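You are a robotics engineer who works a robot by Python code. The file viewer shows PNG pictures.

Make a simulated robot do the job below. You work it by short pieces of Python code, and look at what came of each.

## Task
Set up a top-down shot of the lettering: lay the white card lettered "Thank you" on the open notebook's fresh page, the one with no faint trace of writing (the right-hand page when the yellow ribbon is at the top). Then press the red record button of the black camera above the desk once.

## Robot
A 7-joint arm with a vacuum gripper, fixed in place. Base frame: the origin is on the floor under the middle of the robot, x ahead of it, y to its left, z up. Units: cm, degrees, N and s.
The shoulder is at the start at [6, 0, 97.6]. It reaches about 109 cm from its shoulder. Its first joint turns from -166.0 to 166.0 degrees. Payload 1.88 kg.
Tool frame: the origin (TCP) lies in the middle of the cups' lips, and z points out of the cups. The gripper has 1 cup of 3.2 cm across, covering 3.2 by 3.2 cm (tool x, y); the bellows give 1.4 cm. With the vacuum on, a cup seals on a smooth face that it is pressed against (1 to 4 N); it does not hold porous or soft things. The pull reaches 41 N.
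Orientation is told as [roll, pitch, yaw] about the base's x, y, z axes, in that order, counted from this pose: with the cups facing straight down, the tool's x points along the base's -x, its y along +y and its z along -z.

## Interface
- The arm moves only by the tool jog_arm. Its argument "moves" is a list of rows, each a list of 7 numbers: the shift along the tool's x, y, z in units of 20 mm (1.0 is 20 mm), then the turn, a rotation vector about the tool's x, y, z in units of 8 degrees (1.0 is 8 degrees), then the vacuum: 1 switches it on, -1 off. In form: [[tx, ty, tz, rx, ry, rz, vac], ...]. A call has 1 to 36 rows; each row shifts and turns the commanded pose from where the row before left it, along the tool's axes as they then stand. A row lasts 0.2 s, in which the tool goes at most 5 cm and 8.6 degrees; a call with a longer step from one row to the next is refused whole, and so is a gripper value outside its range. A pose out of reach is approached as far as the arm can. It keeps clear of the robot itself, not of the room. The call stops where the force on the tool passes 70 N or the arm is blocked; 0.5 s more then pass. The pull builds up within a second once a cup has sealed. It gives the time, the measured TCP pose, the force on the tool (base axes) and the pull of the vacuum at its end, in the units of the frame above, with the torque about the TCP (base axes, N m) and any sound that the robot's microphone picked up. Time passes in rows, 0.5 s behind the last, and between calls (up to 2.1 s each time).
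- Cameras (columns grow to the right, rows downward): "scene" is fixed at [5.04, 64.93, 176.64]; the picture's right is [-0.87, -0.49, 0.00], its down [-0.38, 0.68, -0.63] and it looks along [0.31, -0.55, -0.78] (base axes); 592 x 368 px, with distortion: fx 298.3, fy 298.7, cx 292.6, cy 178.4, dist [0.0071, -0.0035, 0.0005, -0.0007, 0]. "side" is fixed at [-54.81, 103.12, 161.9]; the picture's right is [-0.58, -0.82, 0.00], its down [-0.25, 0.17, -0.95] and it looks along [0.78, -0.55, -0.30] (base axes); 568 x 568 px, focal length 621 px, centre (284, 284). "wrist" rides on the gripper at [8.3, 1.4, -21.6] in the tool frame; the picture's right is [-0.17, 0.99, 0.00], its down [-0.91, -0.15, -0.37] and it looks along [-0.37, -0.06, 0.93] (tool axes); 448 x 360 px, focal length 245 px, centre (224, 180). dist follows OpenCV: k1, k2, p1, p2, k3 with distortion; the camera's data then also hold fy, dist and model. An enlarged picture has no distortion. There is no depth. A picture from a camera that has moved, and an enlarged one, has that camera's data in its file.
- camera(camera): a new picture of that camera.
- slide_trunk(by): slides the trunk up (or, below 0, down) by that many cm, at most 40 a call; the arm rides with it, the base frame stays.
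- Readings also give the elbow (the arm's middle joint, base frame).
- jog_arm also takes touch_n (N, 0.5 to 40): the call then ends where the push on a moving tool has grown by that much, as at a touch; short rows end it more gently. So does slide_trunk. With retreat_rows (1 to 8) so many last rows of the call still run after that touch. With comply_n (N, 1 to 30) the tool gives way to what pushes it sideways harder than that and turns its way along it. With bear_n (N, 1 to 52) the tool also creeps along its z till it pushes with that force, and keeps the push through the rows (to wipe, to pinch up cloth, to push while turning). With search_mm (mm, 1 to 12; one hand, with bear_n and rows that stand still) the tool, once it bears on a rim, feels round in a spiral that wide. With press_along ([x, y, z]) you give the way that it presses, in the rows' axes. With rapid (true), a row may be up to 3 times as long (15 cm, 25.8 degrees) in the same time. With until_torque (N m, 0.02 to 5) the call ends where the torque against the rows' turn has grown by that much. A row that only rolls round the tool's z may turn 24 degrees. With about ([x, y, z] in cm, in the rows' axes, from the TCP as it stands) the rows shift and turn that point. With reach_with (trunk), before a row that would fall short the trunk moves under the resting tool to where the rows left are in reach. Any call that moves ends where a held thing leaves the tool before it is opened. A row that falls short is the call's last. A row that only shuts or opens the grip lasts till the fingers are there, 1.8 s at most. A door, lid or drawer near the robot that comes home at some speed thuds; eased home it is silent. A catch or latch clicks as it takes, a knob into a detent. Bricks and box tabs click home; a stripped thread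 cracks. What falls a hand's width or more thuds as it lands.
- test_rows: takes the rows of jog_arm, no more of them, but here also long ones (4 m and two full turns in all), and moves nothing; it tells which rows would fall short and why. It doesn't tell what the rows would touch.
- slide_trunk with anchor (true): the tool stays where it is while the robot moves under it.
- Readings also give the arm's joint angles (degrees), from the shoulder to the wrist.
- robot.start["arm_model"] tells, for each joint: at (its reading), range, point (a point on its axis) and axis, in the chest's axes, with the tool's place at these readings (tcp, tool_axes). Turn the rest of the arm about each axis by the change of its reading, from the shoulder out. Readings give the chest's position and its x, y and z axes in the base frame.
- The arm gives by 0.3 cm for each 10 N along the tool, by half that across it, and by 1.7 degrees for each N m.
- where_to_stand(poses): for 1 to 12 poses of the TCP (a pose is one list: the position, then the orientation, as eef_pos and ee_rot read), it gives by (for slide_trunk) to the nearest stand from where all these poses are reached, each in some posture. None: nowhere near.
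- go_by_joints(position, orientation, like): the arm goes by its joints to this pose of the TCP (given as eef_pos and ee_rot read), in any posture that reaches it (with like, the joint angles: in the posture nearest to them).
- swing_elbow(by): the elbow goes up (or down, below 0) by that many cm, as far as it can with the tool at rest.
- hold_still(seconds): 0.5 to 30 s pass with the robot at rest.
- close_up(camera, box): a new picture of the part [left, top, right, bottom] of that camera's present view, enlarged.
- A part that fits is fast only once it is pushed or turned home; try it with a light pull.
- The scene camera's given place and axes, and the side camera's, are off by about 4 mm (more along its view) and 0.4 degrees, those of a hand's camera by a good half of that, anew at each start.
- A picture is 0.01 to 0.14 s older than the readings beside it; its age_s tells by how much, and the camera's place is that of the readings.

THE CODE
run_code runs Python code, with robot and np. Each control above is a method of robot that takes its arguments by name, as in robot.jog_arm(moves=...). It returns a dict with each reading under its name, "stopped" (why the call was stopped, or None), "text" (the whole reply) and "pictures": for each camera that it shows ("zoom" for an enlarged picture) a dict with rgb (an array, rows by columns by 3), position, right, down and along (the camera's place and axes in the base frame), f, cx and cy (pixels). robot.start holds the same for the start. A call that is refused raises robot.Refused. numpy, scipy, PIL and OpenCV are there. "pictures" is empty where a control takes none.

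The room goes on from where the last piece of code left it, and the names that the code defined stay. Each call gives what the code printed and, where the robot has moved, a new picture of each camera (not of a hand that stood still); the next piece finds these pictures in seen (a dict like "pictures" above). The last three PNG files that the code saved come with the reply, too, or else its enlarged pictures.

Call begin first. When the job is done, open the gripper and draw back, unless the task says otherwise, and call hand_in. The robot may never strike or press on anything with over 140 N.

Request:
begin()

```text
The code runs in /workdir/runs/start0.
time_s: 0.0
eef_pos: [37.62, 7.9, 127.93]
ee_rot: [-0.1, 0.1, -0.1]
ft_force: [0.0, -0.4, 1.2]
wrist_torque: [0.02, 0.01, -0.01]
pull: 0.1
joint angles: [-13.9, -1.2, -7.8, 71.9, -71.0, 160.5, -57.1]
elbow: [6.6, 0.1, 137.61]
trunk travel left (down, up): [-41.9, 17.1]
chest position: [0.01, -0.01, 97.48]
chest axes: [[1.0, 0.0, 0.0], [0.0, 1.0, -0.0005], [0.0, 0.0005, 1.0]]
at 0 s; pictures: scene, wrist, side
```

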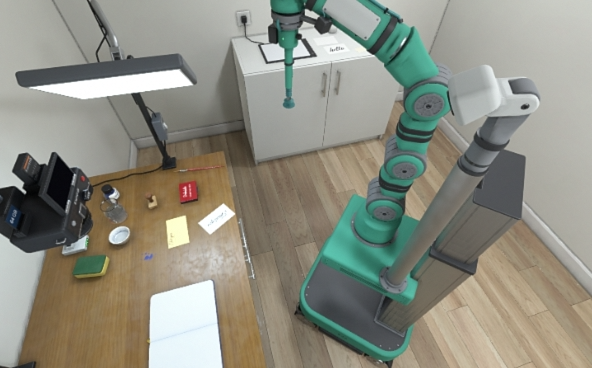

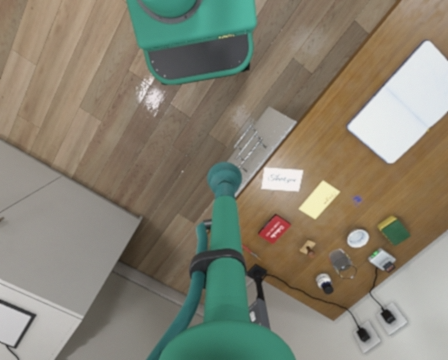

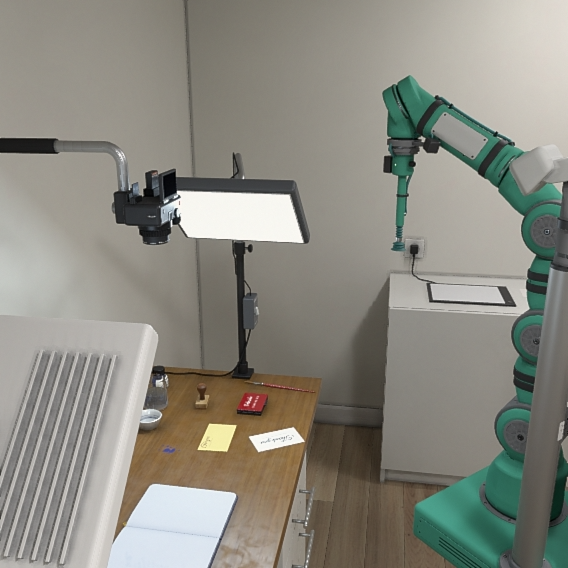

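```python
from PIL import Image
import json
print({k:v for k,v in robot.start.items() if k not in('pictures',)})
for k,p in robot.start['pictures'].items():
    print(k,{a:b for a,b in p.items() if a!='rgb'})
def cu(cam,box,name):
    r=robot.close_up(camera=cam,box=box)
    p=r['pictures']['zoom']
    Image.fromarray(p['rgb']).save(name)
    return p
z1=cu('scene',[130,170,260,270],'a.png')
z2=cu('scene',[0,140,120,260],'b.png')
z3=cu('side',[100,150,200,250],'c.png')
print({a:b for a,b in z1.items() if a!='rgb'}, z1['rgb'].shape)
```

```text
{'stopped': None, 'text': 'time_s: 0.0\neef_pos: [37.62, 7.9, 127.93]\nee_rot: [-0.1, 0.1, -0.1]\nft_force: [0.0, -0.4, 1.2]\nwrist_torque: [0.02, 0.01, -0.01]\npull: 0.1\njoint angles: [-13.9, -1.2, -7.8, 71.9, -71.0, 160.5, -57.1]\nelbow: [6.6, 0.1, 137.61]\ntrunk travel left (down, up): [-41.9, 17.1]\nchest position: [0.01, -0.01, 97.48]\nchest axes: [[1.0, 0.0, 0.0], [0.0, 1.0, -0.0005], [0.0, 0.0005, 1.0]]', 'time_s': 0.0, 'eef_pos': [37.62, 7.9, 127.93], 'ee_rot': [-0.1, 0.1, -0.1], 'ft_force': [0.0, -0.4, 1.2], 'wrist_torque': [0.02, 0.01, -0.01], 'pull': 0.1, 'joint angles': [-13.9, -1.2, -7.8, 71.9, -71.0, 160.5, -57.1], 'elbow': [6.6, 0.1, 137.61], 'trunk travel left (down, up)': [-41.9, 17.1], 'chest position': [0.01, -0.01, 97.48], 'chest axes': [[1.0, 0.0, 0.0], [0.0, 1.0, -0.0005], [0.0, 0.0005, 1.0]], 'arm_model': {'at': [-13.88, -1.24, -7.8, 71.86, -71.03, 160.5, -57.15], 'range': [[-164.0, 164.0], [-84.0, 118.0], [-26.0, 95.0], [2.0, 147.0], [-164.0, 164.0], [-164.0, 164.0], [-172.0, 172.0]], 'point': [[6.0, -0.04, -17.24], [6.0, -0.05, 0.06], [5.58, -0.16, 19.88], [6.35, 0.02, 40.08], [15.16, 2.2, 49.19], [37.62, 7.74, 61.07], [37.63, 7.75, 54.07]], 'axis': [[0.0, 0.0005, -1.0], [-0.2399, 0.9708, 0.0004], [-0.2399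, 0.9708, 0.0004], [-0.2399, 0.9708, 0.0004], [0.8636, 0.2132, 0.4569], [0.7276, 0.47, -0.4997], [0.0002, 0.0007, -1.0]], 'slides': [False, False, False, False, False, False, False], 'tcp': [37.63, 7.76, 30.47], 'tool_axes': [[-1.0, 0.0001, -0.0002], [0.0001, 1.0, 0.0007], [0.0002, 0.0007, -1.0]]}}
scene {'position': array([  5.04,  64.93, 176.64]), 'right': array([-0.8743, -0.4854,  0.    ]), 'down': array([-0.3763,  0.6777, -0.6317]), 'along': array([ 0.3067, -0.5523, -0.7752]), 'f': 298.3, 'cx': 292.6, 'cy': 178.4, 'fy': 298.7, 'dist': array([ 0.0071, -0.0035,  0.0005, -0.0007,  0.    ]), 'model': 'radial', 'age_s': 0.085}
wrist {'position': array([ 29.29,   9.15, 149.37]), 'right': array([ 1.664e-01,  9.861e-01, -7.000e-04]), 'down': array([ 0.9135, -0.1538,  0.3765]), 'along': array([ 0.3711, -0.0633, -0.9264]), 'f': 244.6, 'cx': 224.0, 'cy': 180.0, 'age_s': 0.045}
side {'position': array([-54.81, 103.12, 161.9 ]), 'right': array([-0.5785, -0.8156,  0.    ]), 'down': array([-0.2457,  0.1743, -0.9535]), 'along': array([ 0.7778, -0.5517, -0.3012]), 'f': 620.6, 'cx': 284.0, 'cy': 284.0, 'age_s': 0.117}
{'position': array([  5.04,  64.93, 176.64]), 'right': array([-0.8743, -0.4854,  0.    ]), 'down': array([-0.3763,  0.6777, -0.6317]), 'along': array([ 0.3067, -0.5523, -0.7752]), 'f': 1116.0, 'cx': 660.0, 'cy': 31.3, 'age_s': 0.085} (373, 592, 3)
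at 0 s; pictures: a.png, b.png, c.png
```

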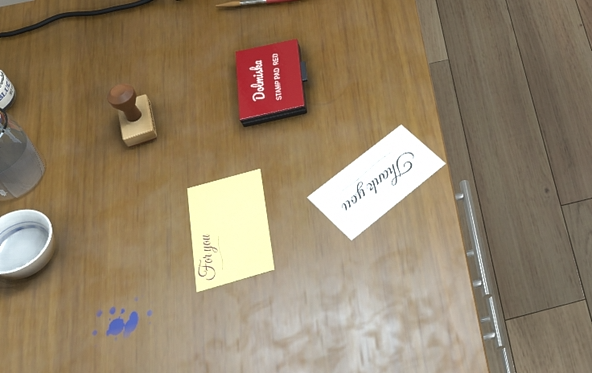

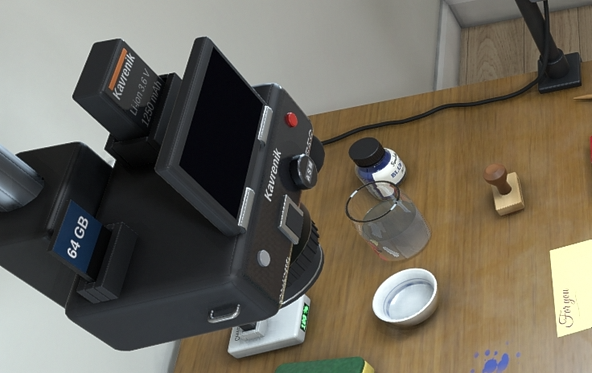

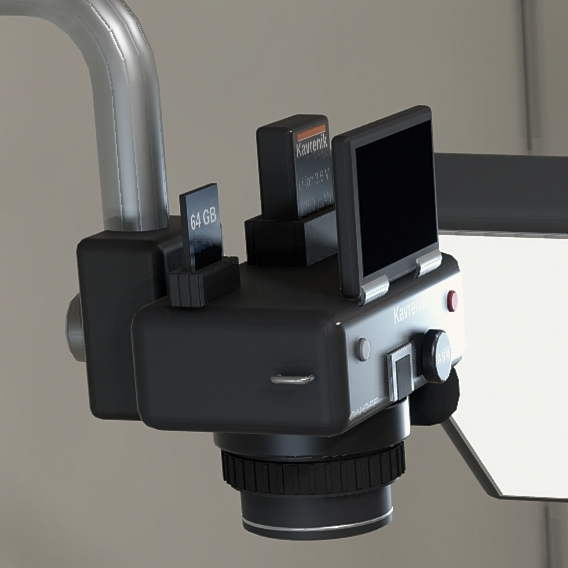

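```python
z4=cu('scene',[130,270,260,368],'a.png')
z5=cu('wrist',[335,30,448,175],'b.png')
z6=cu('scene',[240,10,370,90],'c.png')
```

```text
at 0 s; pictures: a.png, b.png, c.png
```

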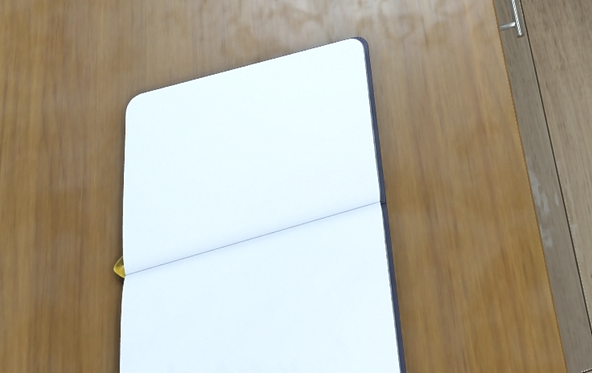

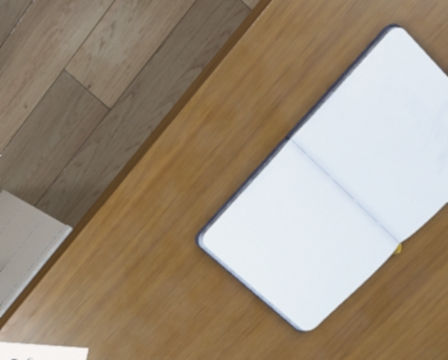

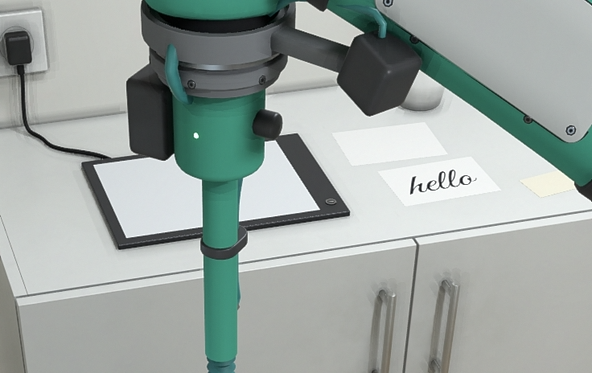

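```python
import cv2
from scipy.spatial.transform import Rotation as Rot
np.set_printoptions(precision=2,suppress=True,linewidth=160)
def ray(p,u,v):
    f=p['f'];fy=p.get('fy',f)
    if 'dist' in p and p['dist'] is not None:
        K=np.array([[f,0,p['cx']],[0,fy,p['cy']],[0,0,1.]])
        x,y=cv2.undistortPoints(np.array([[[u,v]]],float),K,np.array(p['dist'],float))[0,0]
    else: x=(u-p['cx'])/f;y=(v-p['cy'])/fy
    d=np.array(p['right'])*x+np.array(p['down'])*y+np.array(p['along'])
    return np.array(p['position'],float),d/np.linalg.norm(d)
def tri(*obs):
    A=np.zeros((3,3));b=np.zeros(3);rs=[ray(*o) for o in obs]
    for o,d in rs:
        M=np.eye(3)-np.outer(d,d);A+=M;b+=M@o
    X=np.linalg.solve(A,b)
    return X,[round(float(np.linalg.norm(np.cross(X-o,d))),2) for o,d in rs]
def onz(p,u,v,z):
    o,d=ray(p,u,v);return o+d*(z-o[2])/d[2]
def proj(p,X):
    q=np.array(X,float)-np.array(p['position']);z=q@p['along']
    return np.array([p['cx']+p['f']*(q@p['right'])/z,p['cy']+p.get('fy',p['f'])*(q@p['down'])/z])
S=robot.start['pictures']
z7=cu('side',[220,390,330,470],'a.png')
z8=cu('wrist',[245,150,345,230],'b.png')
z9=cu('side',[100,460,260,568],'c.png')
print('red',tri((z2,291,120),(z3,453,301)))
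print('grey',tri((z2,264,258),(z3,364,349)))
print('dial',tri((z2,306,172),(z3,442,357)))
```

```text
red (array([ 45.08,  55.36, 142.6 ]), [0.39, 0.39])
grey (array([ 39.64,  60.85, 142.55]), [0.35, 0.35])
dial (array([ 43.3 ,  56.7 , 141.27]), [0.41, 0.41])
at 0 s; pictures: a.png, b.png, c.png
```

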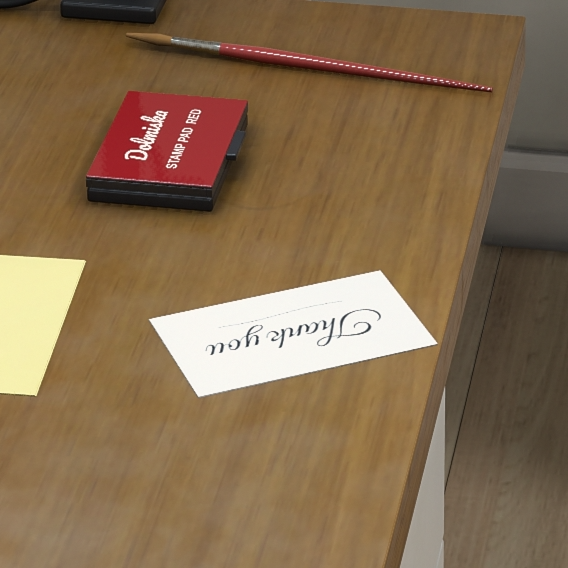

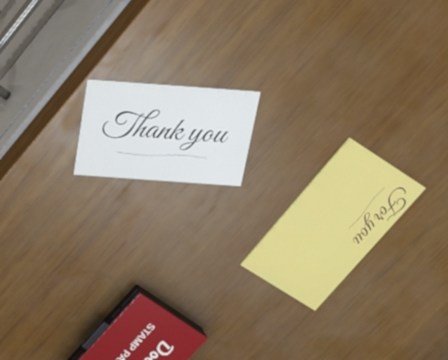

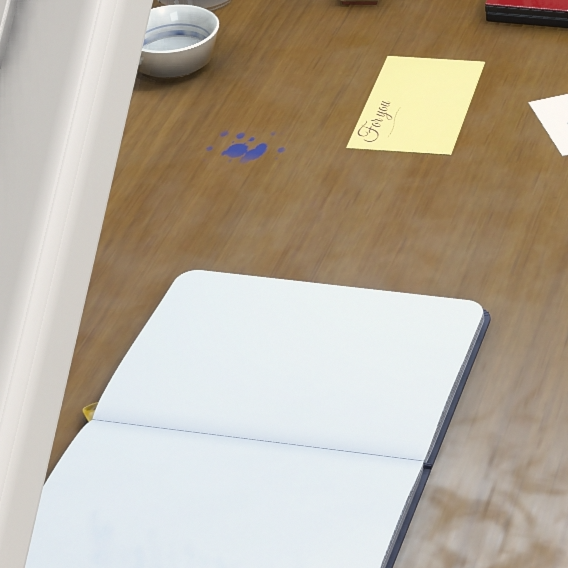

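```python
cs={'TL':tri((z1,446,163),(z7,437,343),(z8,88,80)),
'TR':tri((z1,352,240),(z7,198,397),(z8,261,92)),
'BR':tri((z1,307,197),(z7,149,319),(z8,241,186)),
'BL':tri((z1,401,124),(z7,380,270),(z8,74,175))}
for k,v in cs.items():print(k,v)
print('spine top',tri((z4,125,275),(z9,92,420),(z5,399,244)))
print('spine bot',tri((z4,380,202),(z9,423,460),(z5,292,139)))
print('outer top',tri((z4,131,97),(z9,184,272),(z5,306,330)))
print('outer bot',tri((z4,360,41),(z9,480,303),(z5,203,241)))
print('desk corner',tri((z7,525,17),(S['scene'],224,151)))
```

```text
TL (array([57.04, 18.07, 74.38]), [1.12, 0.82, 0.4])
TR (array([60.04, 30.38, 74.32]), [1.1, 0.81, 0.42])
BR (array([67.4 , 28.59, 74.32]), [1.17, 0.85, 0.42])
BL (array([64.4 , 16.27, 74.36]), [1.17, 0.86, 0.4])
spine top (array([52.4 , 68.29, 74.73]), [1.13, 0.83, 0.52])
spine bot (array([37.89, 54.26, 74.96]), [1.01, 0.79, 0.48])
outer top (array([62.06, 58.02, 74.94]), [1.01, 0.7, 0.43])
outer bot (array([47.88, 44.41, 75.23]), [1.12, 0.8, 0.54])
desk corner (array([80.19, -5.85, 76.71]), [0.8, 0.8])
at 0 s; pictures: none, as the robot has not moved
```

```python
print(tri((S['scene'],196,82),(S['side'],309,242)))
print(tri((S['scene'],180,55),(S['side'],295,181)))
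print(tri((S['scene'],169,163),(S['side'],243,373)))
za=cu('scene',[0,0,220,140],'a.png')
zb=cu('side',[140,130,340,330],'b.png')
print(robot.where_to_stand(poses=[[62,23,75,0,0,0],[50,56,76,0,0,-122],[62,23,90,0,0,0],[50,56,85,0,0,-122]]))
```

```text
(array([ 71.02,   6.85, 123.31]), [0.83, 0.83])
(array([ 58.28,  20.54, 141.88]), [0.55, 0.55])
(array([96.36, 12.6 , 77.44]), [0.88, 0.88])
{'stopped': None, 'text': 'by: 10.0', 'by': 10.0, 'pictures': {}}
at 0 s; pictures: scene, wrist, side, a.png, b.png
```

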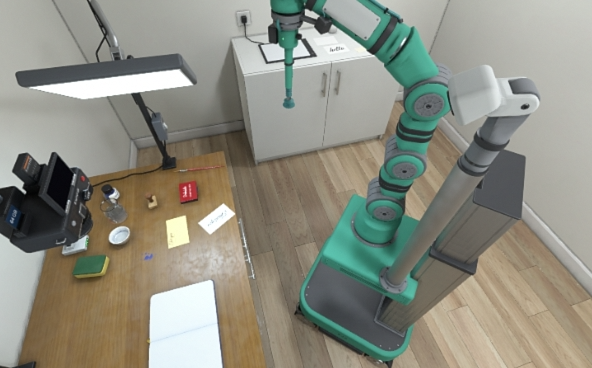

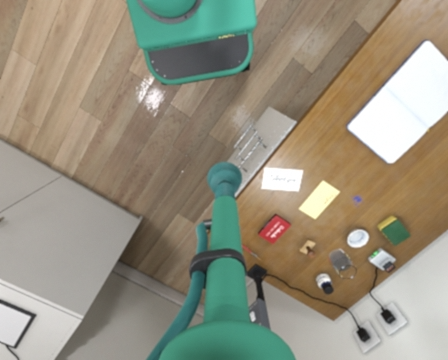

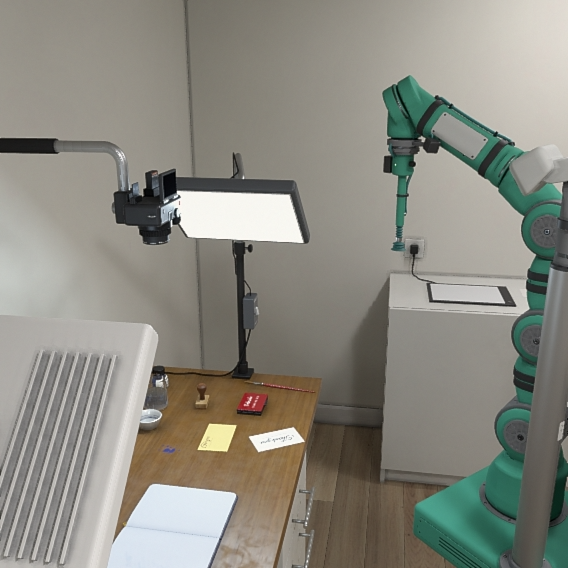

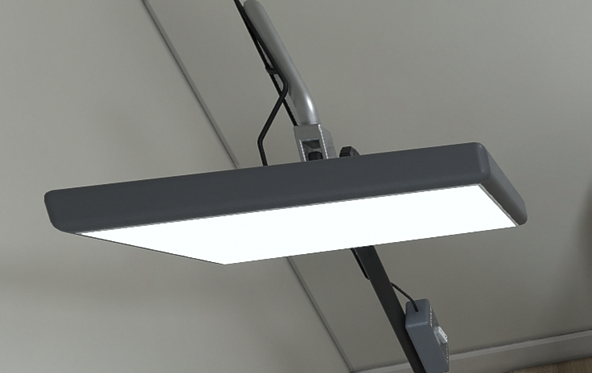

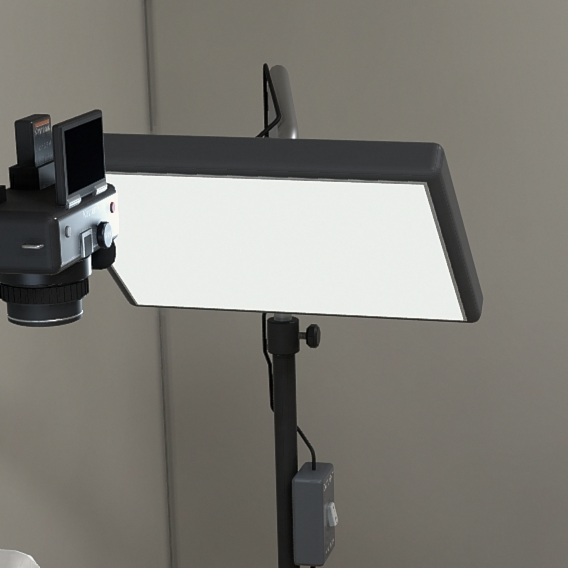

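```python
R0=np.diag([-1.,1,-1])
def Rof(rpy): return Rot.from_euler('xyz',rpy,degrees=True).as_matrix()@R0
def rpyof(R): return Rot.from_matrix(R@R0.T).as_euler('xyz',degrees=True)
st={'r':robot.start,'vac':-1}
def show(r):
    print({k:r.get(k) for k in ['time_s','eef_pos','ee_rot','ft_force','wrist_torque','pull','joint angles','elbow','chest position','stopped']})
    extra=[l for l in r['text'].split('\n') if not any(l.startswith(k) for k in ['time_s','eef_pos','ee_rot','ft_force:','wrist_torque','pull','joint angles','elbow','chest','trunk travel'])]
    if extra: print(extra)
def cur(): return np.array(st['r']['eef_pos'],float),Rof(st['r']['ee_rot'])
def mkrows(wps,step=2.0,rstep=6.0,vac=None,start=None):
    p,R=start if start is not None else cur()
    vac=st['vac'] if vac is None else vac
    rows=[]
    for (q,o) in wps:
        q=np.array(q,float);R1=R if o is None else (Rof(o) if np.shape(o)==(3,) else np.array(o))
        rv=Rot.from_matrix(R.T@R1).as_rotvec()
        n=max(1,int(np.ceil(max(np.linalg.norm(q-p)/step,np.degrees(np.linalg.norm(rv))/rstep)-1e-6)))
        dp=(q-p)/n;dR=Rot.from_rotvec(rv/n).as_matrix()
        for i in range(n):
            rows.append([float(x) for x in (*(R.T@dp/2.0),*(np.degrees(rv/n)/8.0),vac)])
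            R=R@dR
        p=q
    return rows
def jog(rows,**kw):
    r=robot.jog_arm(moves=rows,**kw);st['r']=r;show(r);return r
def go(wps,step=2.0,rstep=6.0,**kw):
    rows=mkrows(wps,step,rstep)
    for i in range(0,len(rows),36):
        r=jog(rows[i:i+36],**kw)
        if r['stopped']: break
    return r
def test(wps,step=4.9,rstep=8.5):
    rows=mkrows(wps,step,rstep)
    if len(rows)>36: rows=mkrows(wps,step*2.5,rstep*2.5)
    print(len(rows),robot.test_rows(moves=rows)['text'])
test([([42,12,88],[0,0,20]),([60,22,88],[0,0,30]),([62,23,74.5],None)])
test([([42,12,88],[0,0,20]),([60,22,88],[0,0,60]),([62,23,74.5],None),([62,23,82],None),([50,56,82],[0,0,-62]),([50,56,75],None)])
print(robot.where_to_stand(poses=[[62,23,75,0,0,60],[50,56,76,0,0,-62]]))
```

```text
17 every row is in reach
36 every row is in reach
{'stopped': None, 'text': 'by: 0.0', 'by': 0.0, 'pictures': {}}
at 0 s; pictures: scene, wrist, side
```

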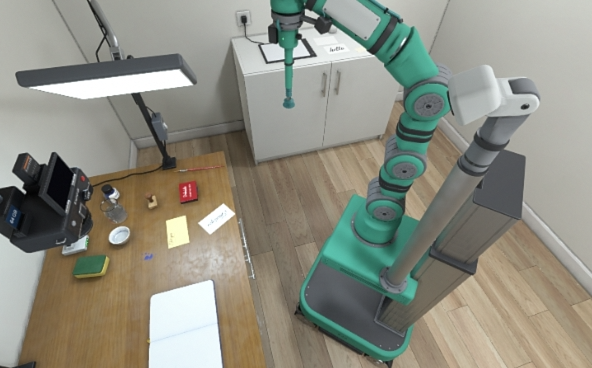

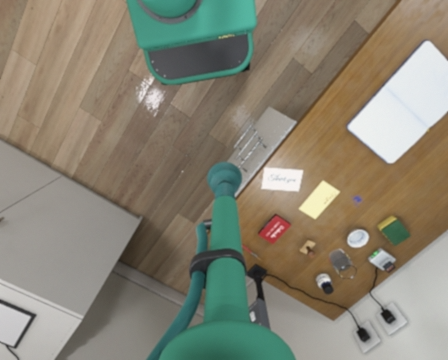

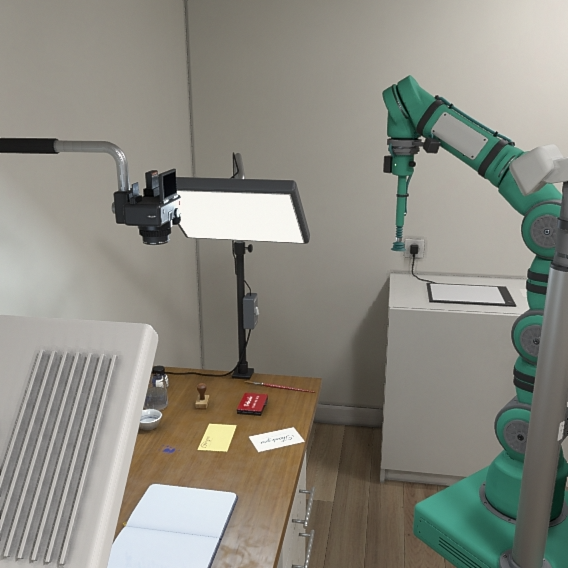

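```python
r=go([([42,14,90],[0,0,20])],step=2.5)
```

```text
{'time_s': 4.3, 'eef_pos': [42.07, 13.95, 90.08], 'ee_rot': [0.0, -0.4, 20.0], 'ft_force': [0.0, 0.2, 0.1], 'wrist_torque': [-0.02, -0.02, -0.01], 'pull': 0.1, 'joint angles': [-21.0, -13.3, 23.9, 108.1, -19.8, 71.6, -18.8], 'elbow': [8.94, 1.17, 136.05], 'chest position': [0.01, -0.01, 97.48], 'stopped': None}
["joints allow a turn about the tool's z of: [190.0, -150.0]"]
at 4 s; pictures: scene, wrist, side
```

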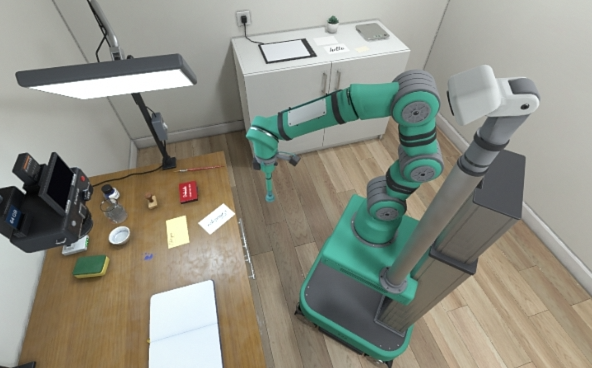

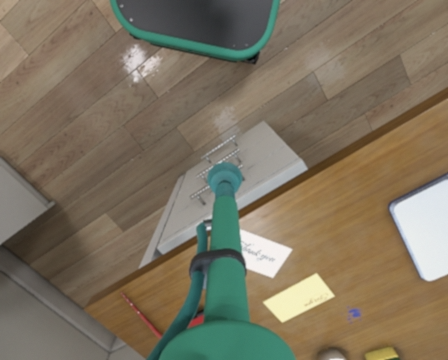

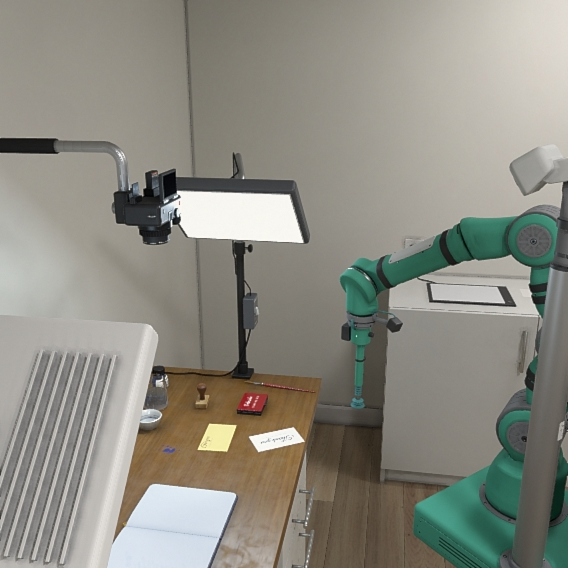

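```python
r=go([([45,20,85],[0,0,30]),([55,36,84],[0,0,45])],step=2.0)
W1=robot.camera(camera='wrist')['pictures']['wrist']
print({a:b for a,b in W1.items() if a!='rgb'})
```

```text
{'time_s': 8.3, 'eef_pos': [54.66, 36.01, 84.15], 'ee_rot': [0.1, 0.3, 45.1], 'ft_force': [0.4, -1.8, 0.6], 'wrist_torque': [-0.02, 0.02, -0.03], 'pull': 0.0, 'joint angles': [-36.4, 23.9, 18.5, 72.8, -21.4, 76.8, -30.5], 'elbow': [25.73, 14.51, 127.54], 'chest position': [0.06, 0.04, 97.48], 'stopped': None}
["joints allow a turn about the tool's z of: [200.0, -140.0]"]
{'position': array([ 47.98,  31.16, 105.7 ]), 'right': array([-0.58,  0.81,  0.  ]), 'down': array([0.76, 0.54, 0.37]), 'along': array([ 0.3 ,  0.22, -0.93]), 'f': 244.6, 'cx': 224.0, 'cy': 180.0, 'age_s': 0.028}
at 8 s; pictures: scene, wrist, side
```

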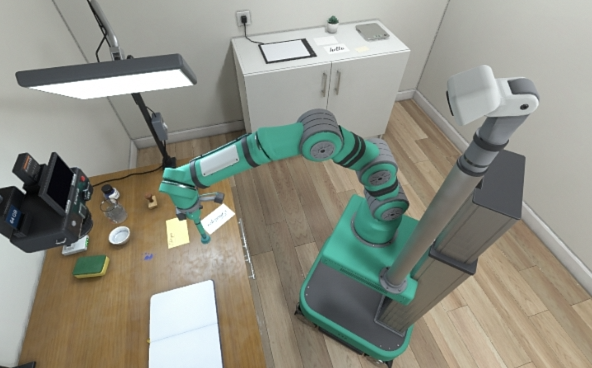

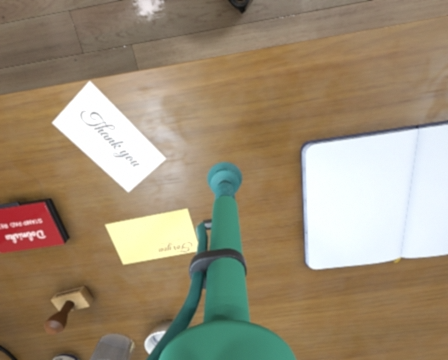

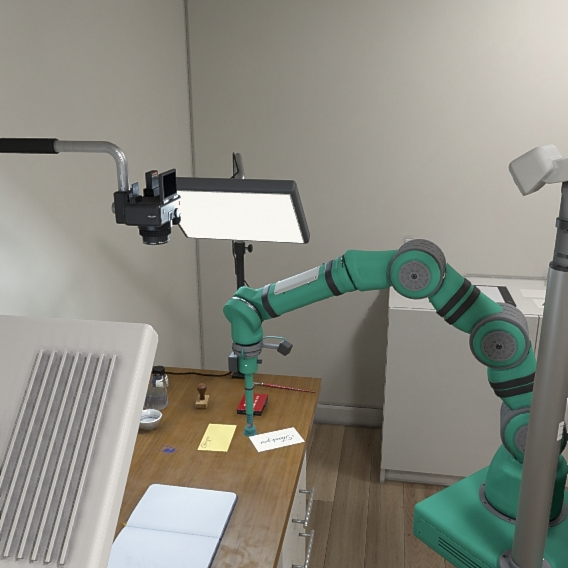

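```python
w1c=cu('wrist',[35,70,185,200],'a.png')
w1n=cu('wrist',[270,110,448,280],'b.png')
r=go([([45,52,84],[0,0,45])],step=2.0)
W2=robot.camera(camera='wrist')['pictures']['wrist']
w2n=cu('wrist',[130,110,448,330],'c.png')
```

```text
{'time_s': 10.8, 'eef_pos': [45.1, 52.07, 83.84], 'ee_rot': [0.2, -0.1, 45.0], 'ft_force': [0.4, -0.2, 1.2], 'wrist_torque': [0.01, -0.03, -0.02], 'pull': 0.0, 'joint angles': [-52.9, 32.1, 15.7, 63.3, -23.0, 81.2, -15.5], 'elbow': [22.99, 22.0, 124.85], 'chest position': [-0.0, 0.16, 97.43], 'stopped': None}
["joints allow a turn about the tool's z of: [190.0, -150.0]"]
at 11 s; pictures: scene, wrist, side, a.png, b.png, c.png
```

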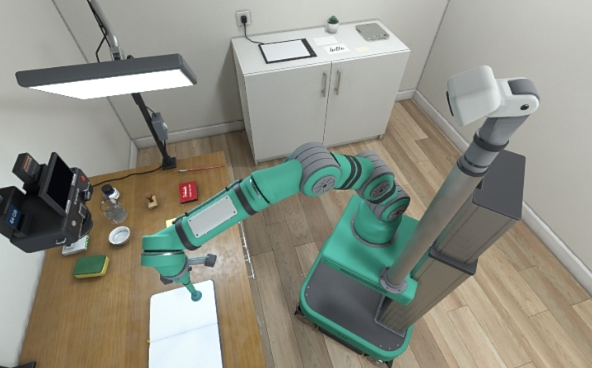

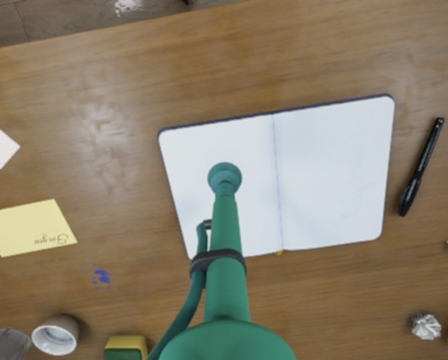

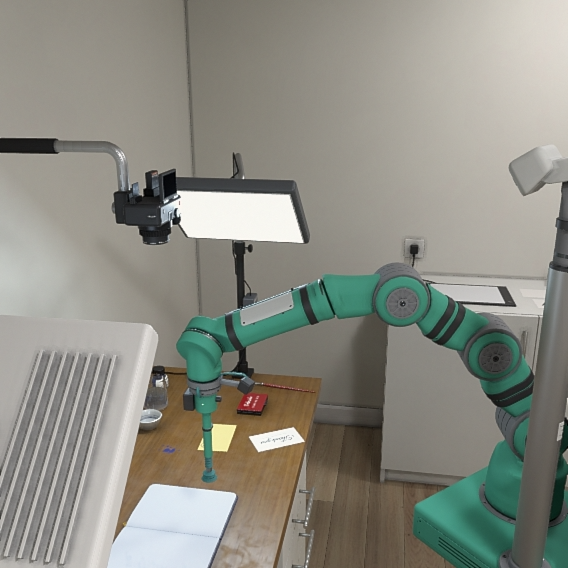

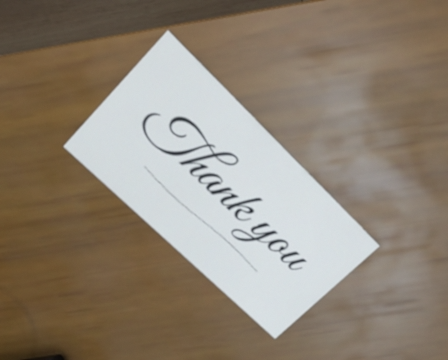

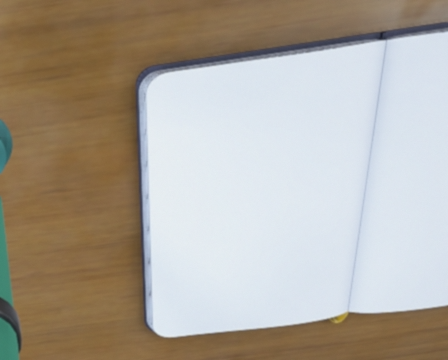

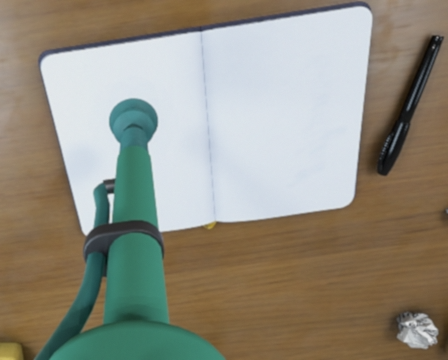

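```python
print('spine bot',tri((w1n,386,40),(w2n,202,31),(z5,292,139)))
print('spine top',tri((w1n,349,313),(w2n,215,222),(z5,399,244)))
print('TL',tri((w1c,168,30),(z8,88,80)))
print('TR',tri((w1c,380,246),(z8,261,92),(W2,20,146)))
print('BR',tri((w1c,276,339),(z8,241,186)))
print('BL',tri((w1c,63,147),(z8,74,175)))
for z in (74,74.5,75):
    P=np.array([onz(w1c,*uv,z) for uv in [(168,30),(380,246),(276,339),(63,147)]])
    print(z,P[:,:2].tolist(),P.mean(0),np.linalg.norm(P-np.roll(P,-1,0),axis=1))
for z in (75.5,76):
    P=np.array([onz(w1n,*uv,z) for uv in [(386,40),(349,313),(153,339),(147,74)]])
    print(z,P[:,:2].round(1).tolist(),P.mean(0),np.linalg.norm(P-np.roll(P,-1,0),axis=1))
im=w2n['rgb'].astype(float).mean(2)
Image.fromarray(np.clip((im-200)*7,0,255).astype('uint8')).resize((896,720)).save('a.png')
im=w1n['rgb'].astype(float).mean(2)
Image.fromarray(np.clip((im-200)*7,0,255).astype('uint8')).resize((896,720)).save('b.png')
```

```text
spine bot (array([38.09, 54.19, 74.84]), [0.03, 0.24, 0.26])
spine top (array([52.5 , 67.97, 75.08]), [0.11, 0.23, 0.34])
TL (array([57.36, 17.83, 73.72]), [0.15, 0.15])
TR (array([60.3 , 30.25, 73.91]), [0.19, 0.18, 0.14])
BR (array([68.27, 28.56, 72.96]), [0.04, 0.04])
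BL (array([64.85, 15.97, 73.65]), [0.08, 0.08])
74 [[57.12398345374245, 17.991663099242174], [60.19482141132863, 30.433754425215113], [67.58626540249456, 28.630691184736914], [64.57783072552425, 16.149403403173565]] [62.37 23.3  74.  ] [12.82  7.61 12.84  7.68]
74.5 [[56.97975658538689, 18.199365574017534], [60.002158613042695, 30.44520940273538], [67.27701831412713, 28.67058564554548], [64.31603528821314, 16.386163601861682]] [62.14 23.43 74.5 ] [12.61  7.49 12.64  7.56]
75 [[56.835529717031335, 18.407068048792894], [59.80949581475675, 30.456664380255646], [66.96777122575972, 28.710480106354048], [64.05423985090204, 16.622923800549795]] [61.92 23.55 75.  ] [12.41  7.37 12.43  7.44]
75.5 [[38.3, 53.7], [52.4, 67.6], [62.3, 57.7], [47.9, 43.8]] [50.2  55.71 75.5 ] [19.75 14.01 20.05 13.77]
76 [[38.5, 53.4], [52.3, 67.0], [62.1, 57.3], [47.9, 43.6]] [50.17 55.3  76.  ] [19.42 13.77 19.72 13.55]
at 11 s; pictures: a.png, b.png
```

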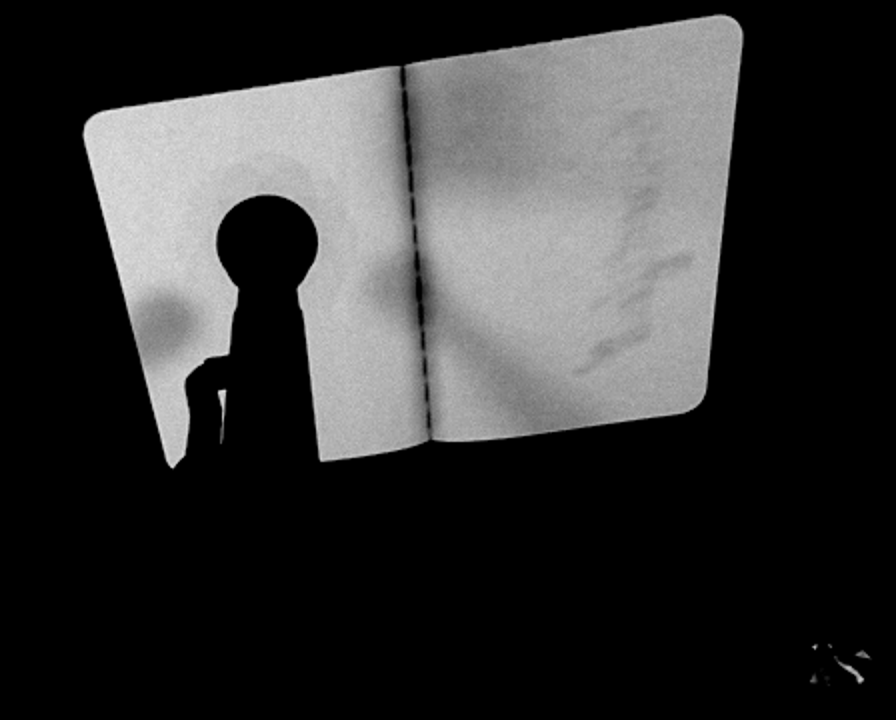

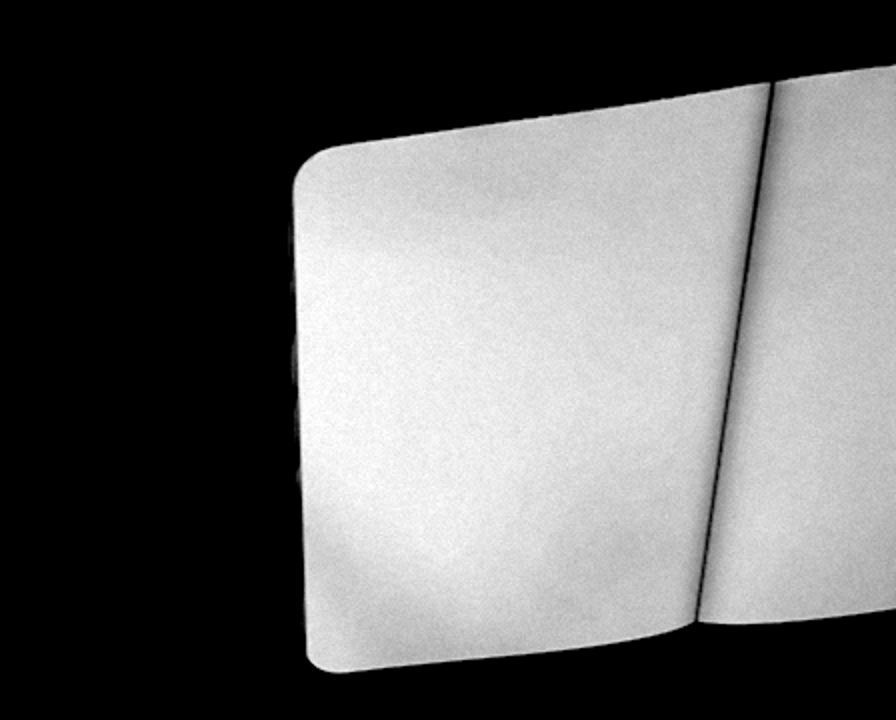

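```python
test([([55,36,82],[0,0,80]),([62.25,23.35,80],[0,0,120]),([62.25,23.35,74],None),([62.25,23.35,81],None),([50.2,55.8,81],[0,0,-2]),([50.2,55.8,75],None)])
r=go([([55,36,82],[0,0,80]),([62.25,23.35,80],[0,0,120])],step=2.0)
w3=cu('wrist',[130,80,320,240],'a.png')
```

```text
31 every row is in reach
{'time_s': 14.8, 'eef_pos': [62.45, 23.25, 80.09], 'ee_rot': [-0.1, -0.1, 119.8], 'ft_force': [0.5, 0.4, 1.3], 'wrist_torque': [-0.01, -0.02, 0.0], 'pull': 0.1, 'joint angles': [-22.5, 27.0, 18.0, 75.1, -19.3, 70.1, -116.7], 'elbow': [29.68, 9.88, 126.38], 'chest position': [-0.08, -0.01, 97.43], 'stopped': None}
["joints allow a turn about the tool's z of: [290.0, -50.0]"]
at 15 s; pictures: scene, wrist, side, a.png
```

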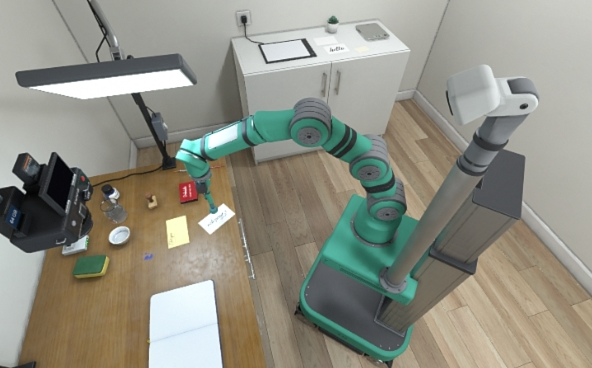

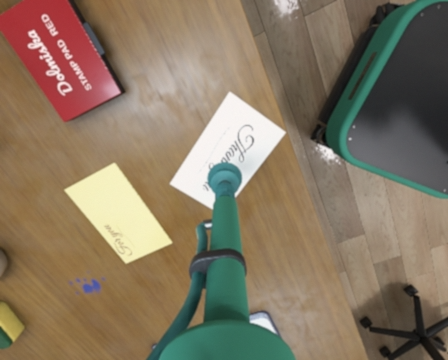

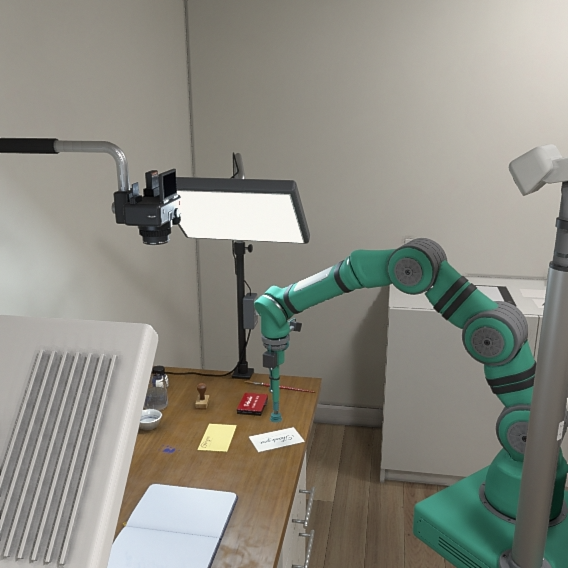

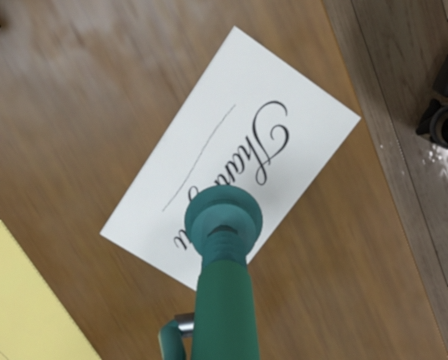

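```python
print('TL',tri((w1c,168,30),(w3,361,118)))
print('BR',tri((w1c,276,339),(w3,99,234)))
print('BL',tri((w1c,63,147),(w3,235,26)))
for z in (74,74.3,74.6):
    P=np.array([onz(w3,*uv,z) for uv in [(361,118),(235,26),(99,234)]])
    print(z,P[:,:2].round(2).tolist(),(P[0]+P[2])/2,np.linalg.norm(P-np.roll(P,-1,0),axis=1))
r=go([([62.25,23.35,76.5],[0,0,120])],step=1.0)
```

```text
TL (array([57.01, 18.14, 74.37]), [0.01, 0.01])
BR (array([67.42, 28.66, 74.29]), [0.01, 0.01])
BL (array([64.35, 16.33, 74.41]), [0.02, 0.02])
74 [[56.9, 18.17], [64.33, 16.32], [67.46, 28.81]] [62.18 23.49 74.  ] [ 7.66 12.87 14.99]
74.3 [[56.99, 18.14], [64.33, 16.32], [67.43, 28.67]] [62.21 23.4  74.3 ] [ 7.57 12.73 14.83]
74.6 [[57.08, 18.11], [64.34, 16.31], [67.41, 28.52]] [62.24 23.32 74.6 ] [ 7.49 12.59 14.66]
{'time_s': 16.1, 'eef_pos': [62.33, 23.42, 76.3], 'ee_rot': [0.2, 0.2, 120.2], 'ft_force': [0.8, 0.4, -0.6], 'wrist_torque': [-0.02, -0.01, 0.01], 'pull': 0.1, 'joint angles': [-22.6, 28.6, 19.8, 75.5, -18.1, 65.9, -115.4], 'elbow': [31.03, 10.37, 125.18], 'chest position': [-0.08, -0.0, 97.43], 'stopped': None}
["joints allow a turn about the tool's z of: [290.0, -50.0]"]
at 16 s; pictures: scene, wrist, side
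```

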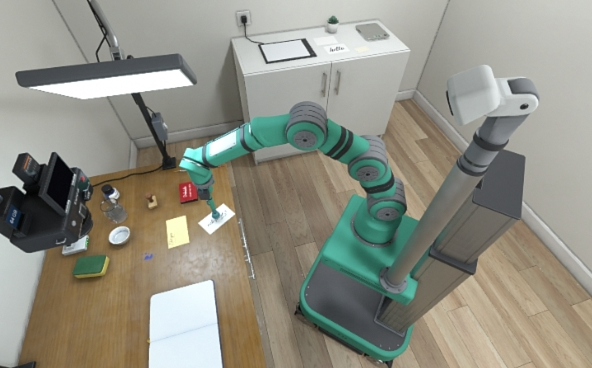

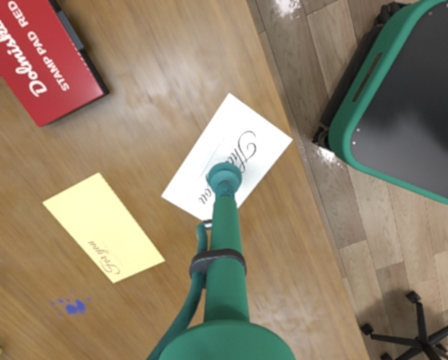

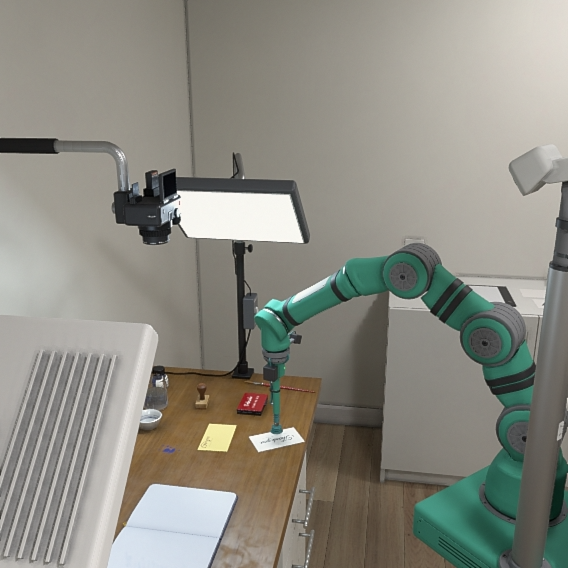

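```python
r=robot.hold_still(seconds=1.0);show(r)
r=go([([62.22,23.4,73.6],[0,0,120])],step=0.15,touch_n=3)
r=robot.hold_still(seconds=1.0);st['r']=r;show(r)
```

```text
{'time_s': 17.1, 'eef_pos': [62.34, 23.43, 76.33], 'ee_rot': [0.2, 0.2, 120.2], 'ft_force': [-0.3, -0.8, -0.1], 'wrist_torque': [0.0, -0.04, -0.02], 'pull': 0.0, 'joint angles': [-22.6, 28.5, 19.9, 75.5, -18.1, 65.8, -115.4], 'elbow': [30.5, 10.48, 125.33], 'chest position': [-0.08, -0.0, 97.43], 'stopped': None}
['mean force: [0.05, 0.19, 0.09]']
{'time_s': 21.5, 'eef_pos': [62.04, 23.38, 73.86], 'ee_rot': [0.2, 0.2, 120.2], 'ft_force': [0.5, 0.5, 1.2], 'wrist_torque': [-0.04, -0.03, -0.03], 'pull': 0.0, 'joint angles': [-22.7, 29.5, 21.4, 75.9, -17.0, 62.3, -114.2], 'elbow': [31.55, 10.56, 124.5], 'chest position': [-0.08, -0.0, 97.43], 'stopped': None}
["joints allow a turn about the tool's z of: [280.0, -50.0]"]
{'time_s': 22.5, 'eef_pos': [62.03, 23.38, 73.86], 'ee_rot': [0.2, 0.2, 120.2], 'ft_force': [0.7, 0.1, 1.2], 'wrist_torque': [0.0, -0.01, -0.04], 'pull': 0.0, 'joint angles': [-22.7, 29.5, 21.4, 75.9, -17.0, 62.3, -114.2], 'elbow': [31.55, 10.56, 124.5], 'chest position': [-0.08, -0.0, 97.43], 'stopped': None}
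['mean force: [0.21, -0.04, 0.96]']
at 23 s; pictures: scene, wrist, side
```

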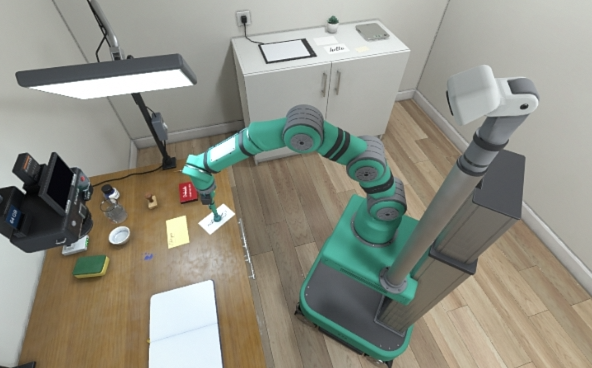

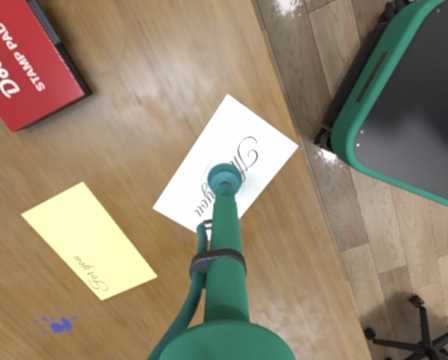

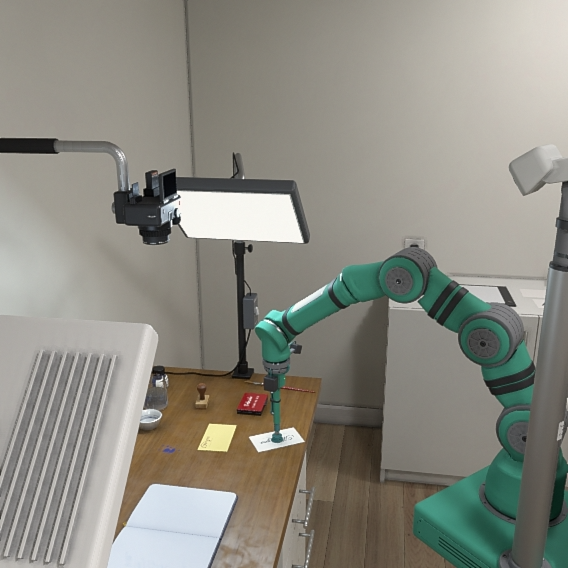

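```python
st['vac']=1
r=jog([[0,0,0.07,0,0,0,-1]]*3+[[0,0,0,0,0,0,1]]*6)
```

```text
{'time_s': 24.8, 'eef_pos': [62.08, 23.12, 73.43], 'ee_rot': [-0.5, 0.2, 120.3], 'ft_force': [0.5, 0.1, 1.6], 'wrist_torque': [-0.05, -0.01, 0.01], 'pull': 17.4, 'joint angles': [-22.6, 29.4, 21.8, 76.1, -16.7, 61.1, -114.0], 'elbow': [31.66, 10.47, 123.93], 'chest position': [-0.02, 0.05, 97.5], 'stopped': None}
['mean force: [0.35, 0.49, 1.36]', "joints allow a turn about the tool's z of: [280.0, -50.0]"]
at 25 s; pictures: scene, wrist, side
```

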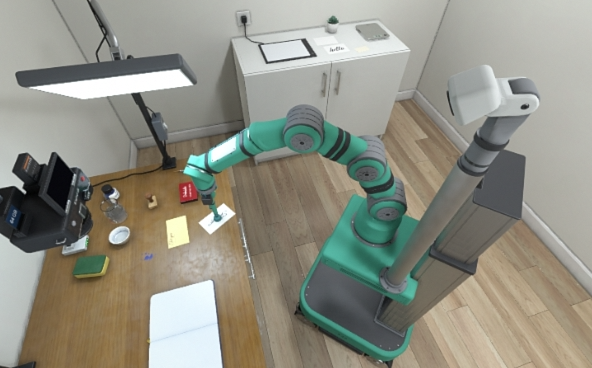

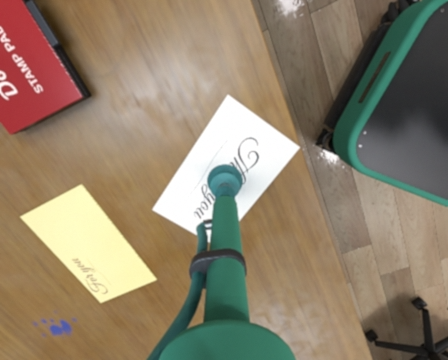

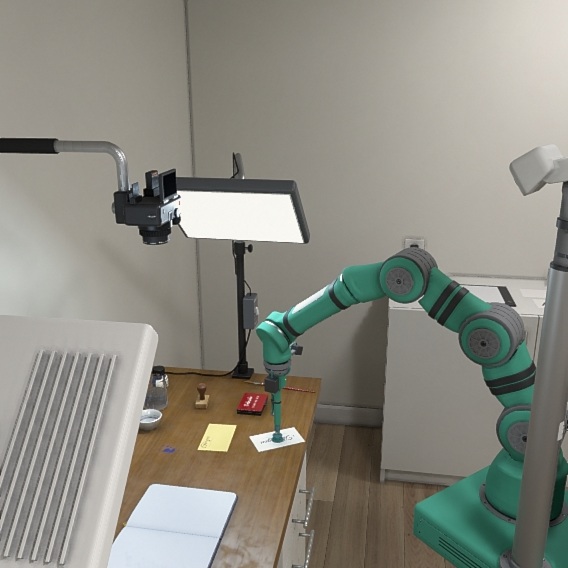

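```python
r=jog([[0,0,-0.15,0,0,0,1]]*8+[[0,0,-0.4,0,0,0,1]]*6)
w4=cu('wrist',[130,80,320,250],'a.png');r4=r
s4=cu('side',[230,390,330,470],'b.png')
```

```text
{'time_s': 28.7, 'eef_pos': [62.05, 23.23, 80.58], 'ee_rot': [-0.3, 0.1, 120.2], 'ft_force': [0.4, 0.1, -0.6], 'wrist_torque': [-0.02, 0.01, -0.01], 'pull': 17.0, 'joint angles': [-22.6, 26.1, 18.0, 75.7, -19.5, 70.3, -116.9], 'elbow': [29.61, 9.59, 126.71], 'chest position': [-0.01, 0.05, 97.5], 'stopped': None}
["joints allow a turn about the tool's z of: [290.0, -50.0]"]
at 29 s; pictures: scene, wrist, side, a.png, b.png
```

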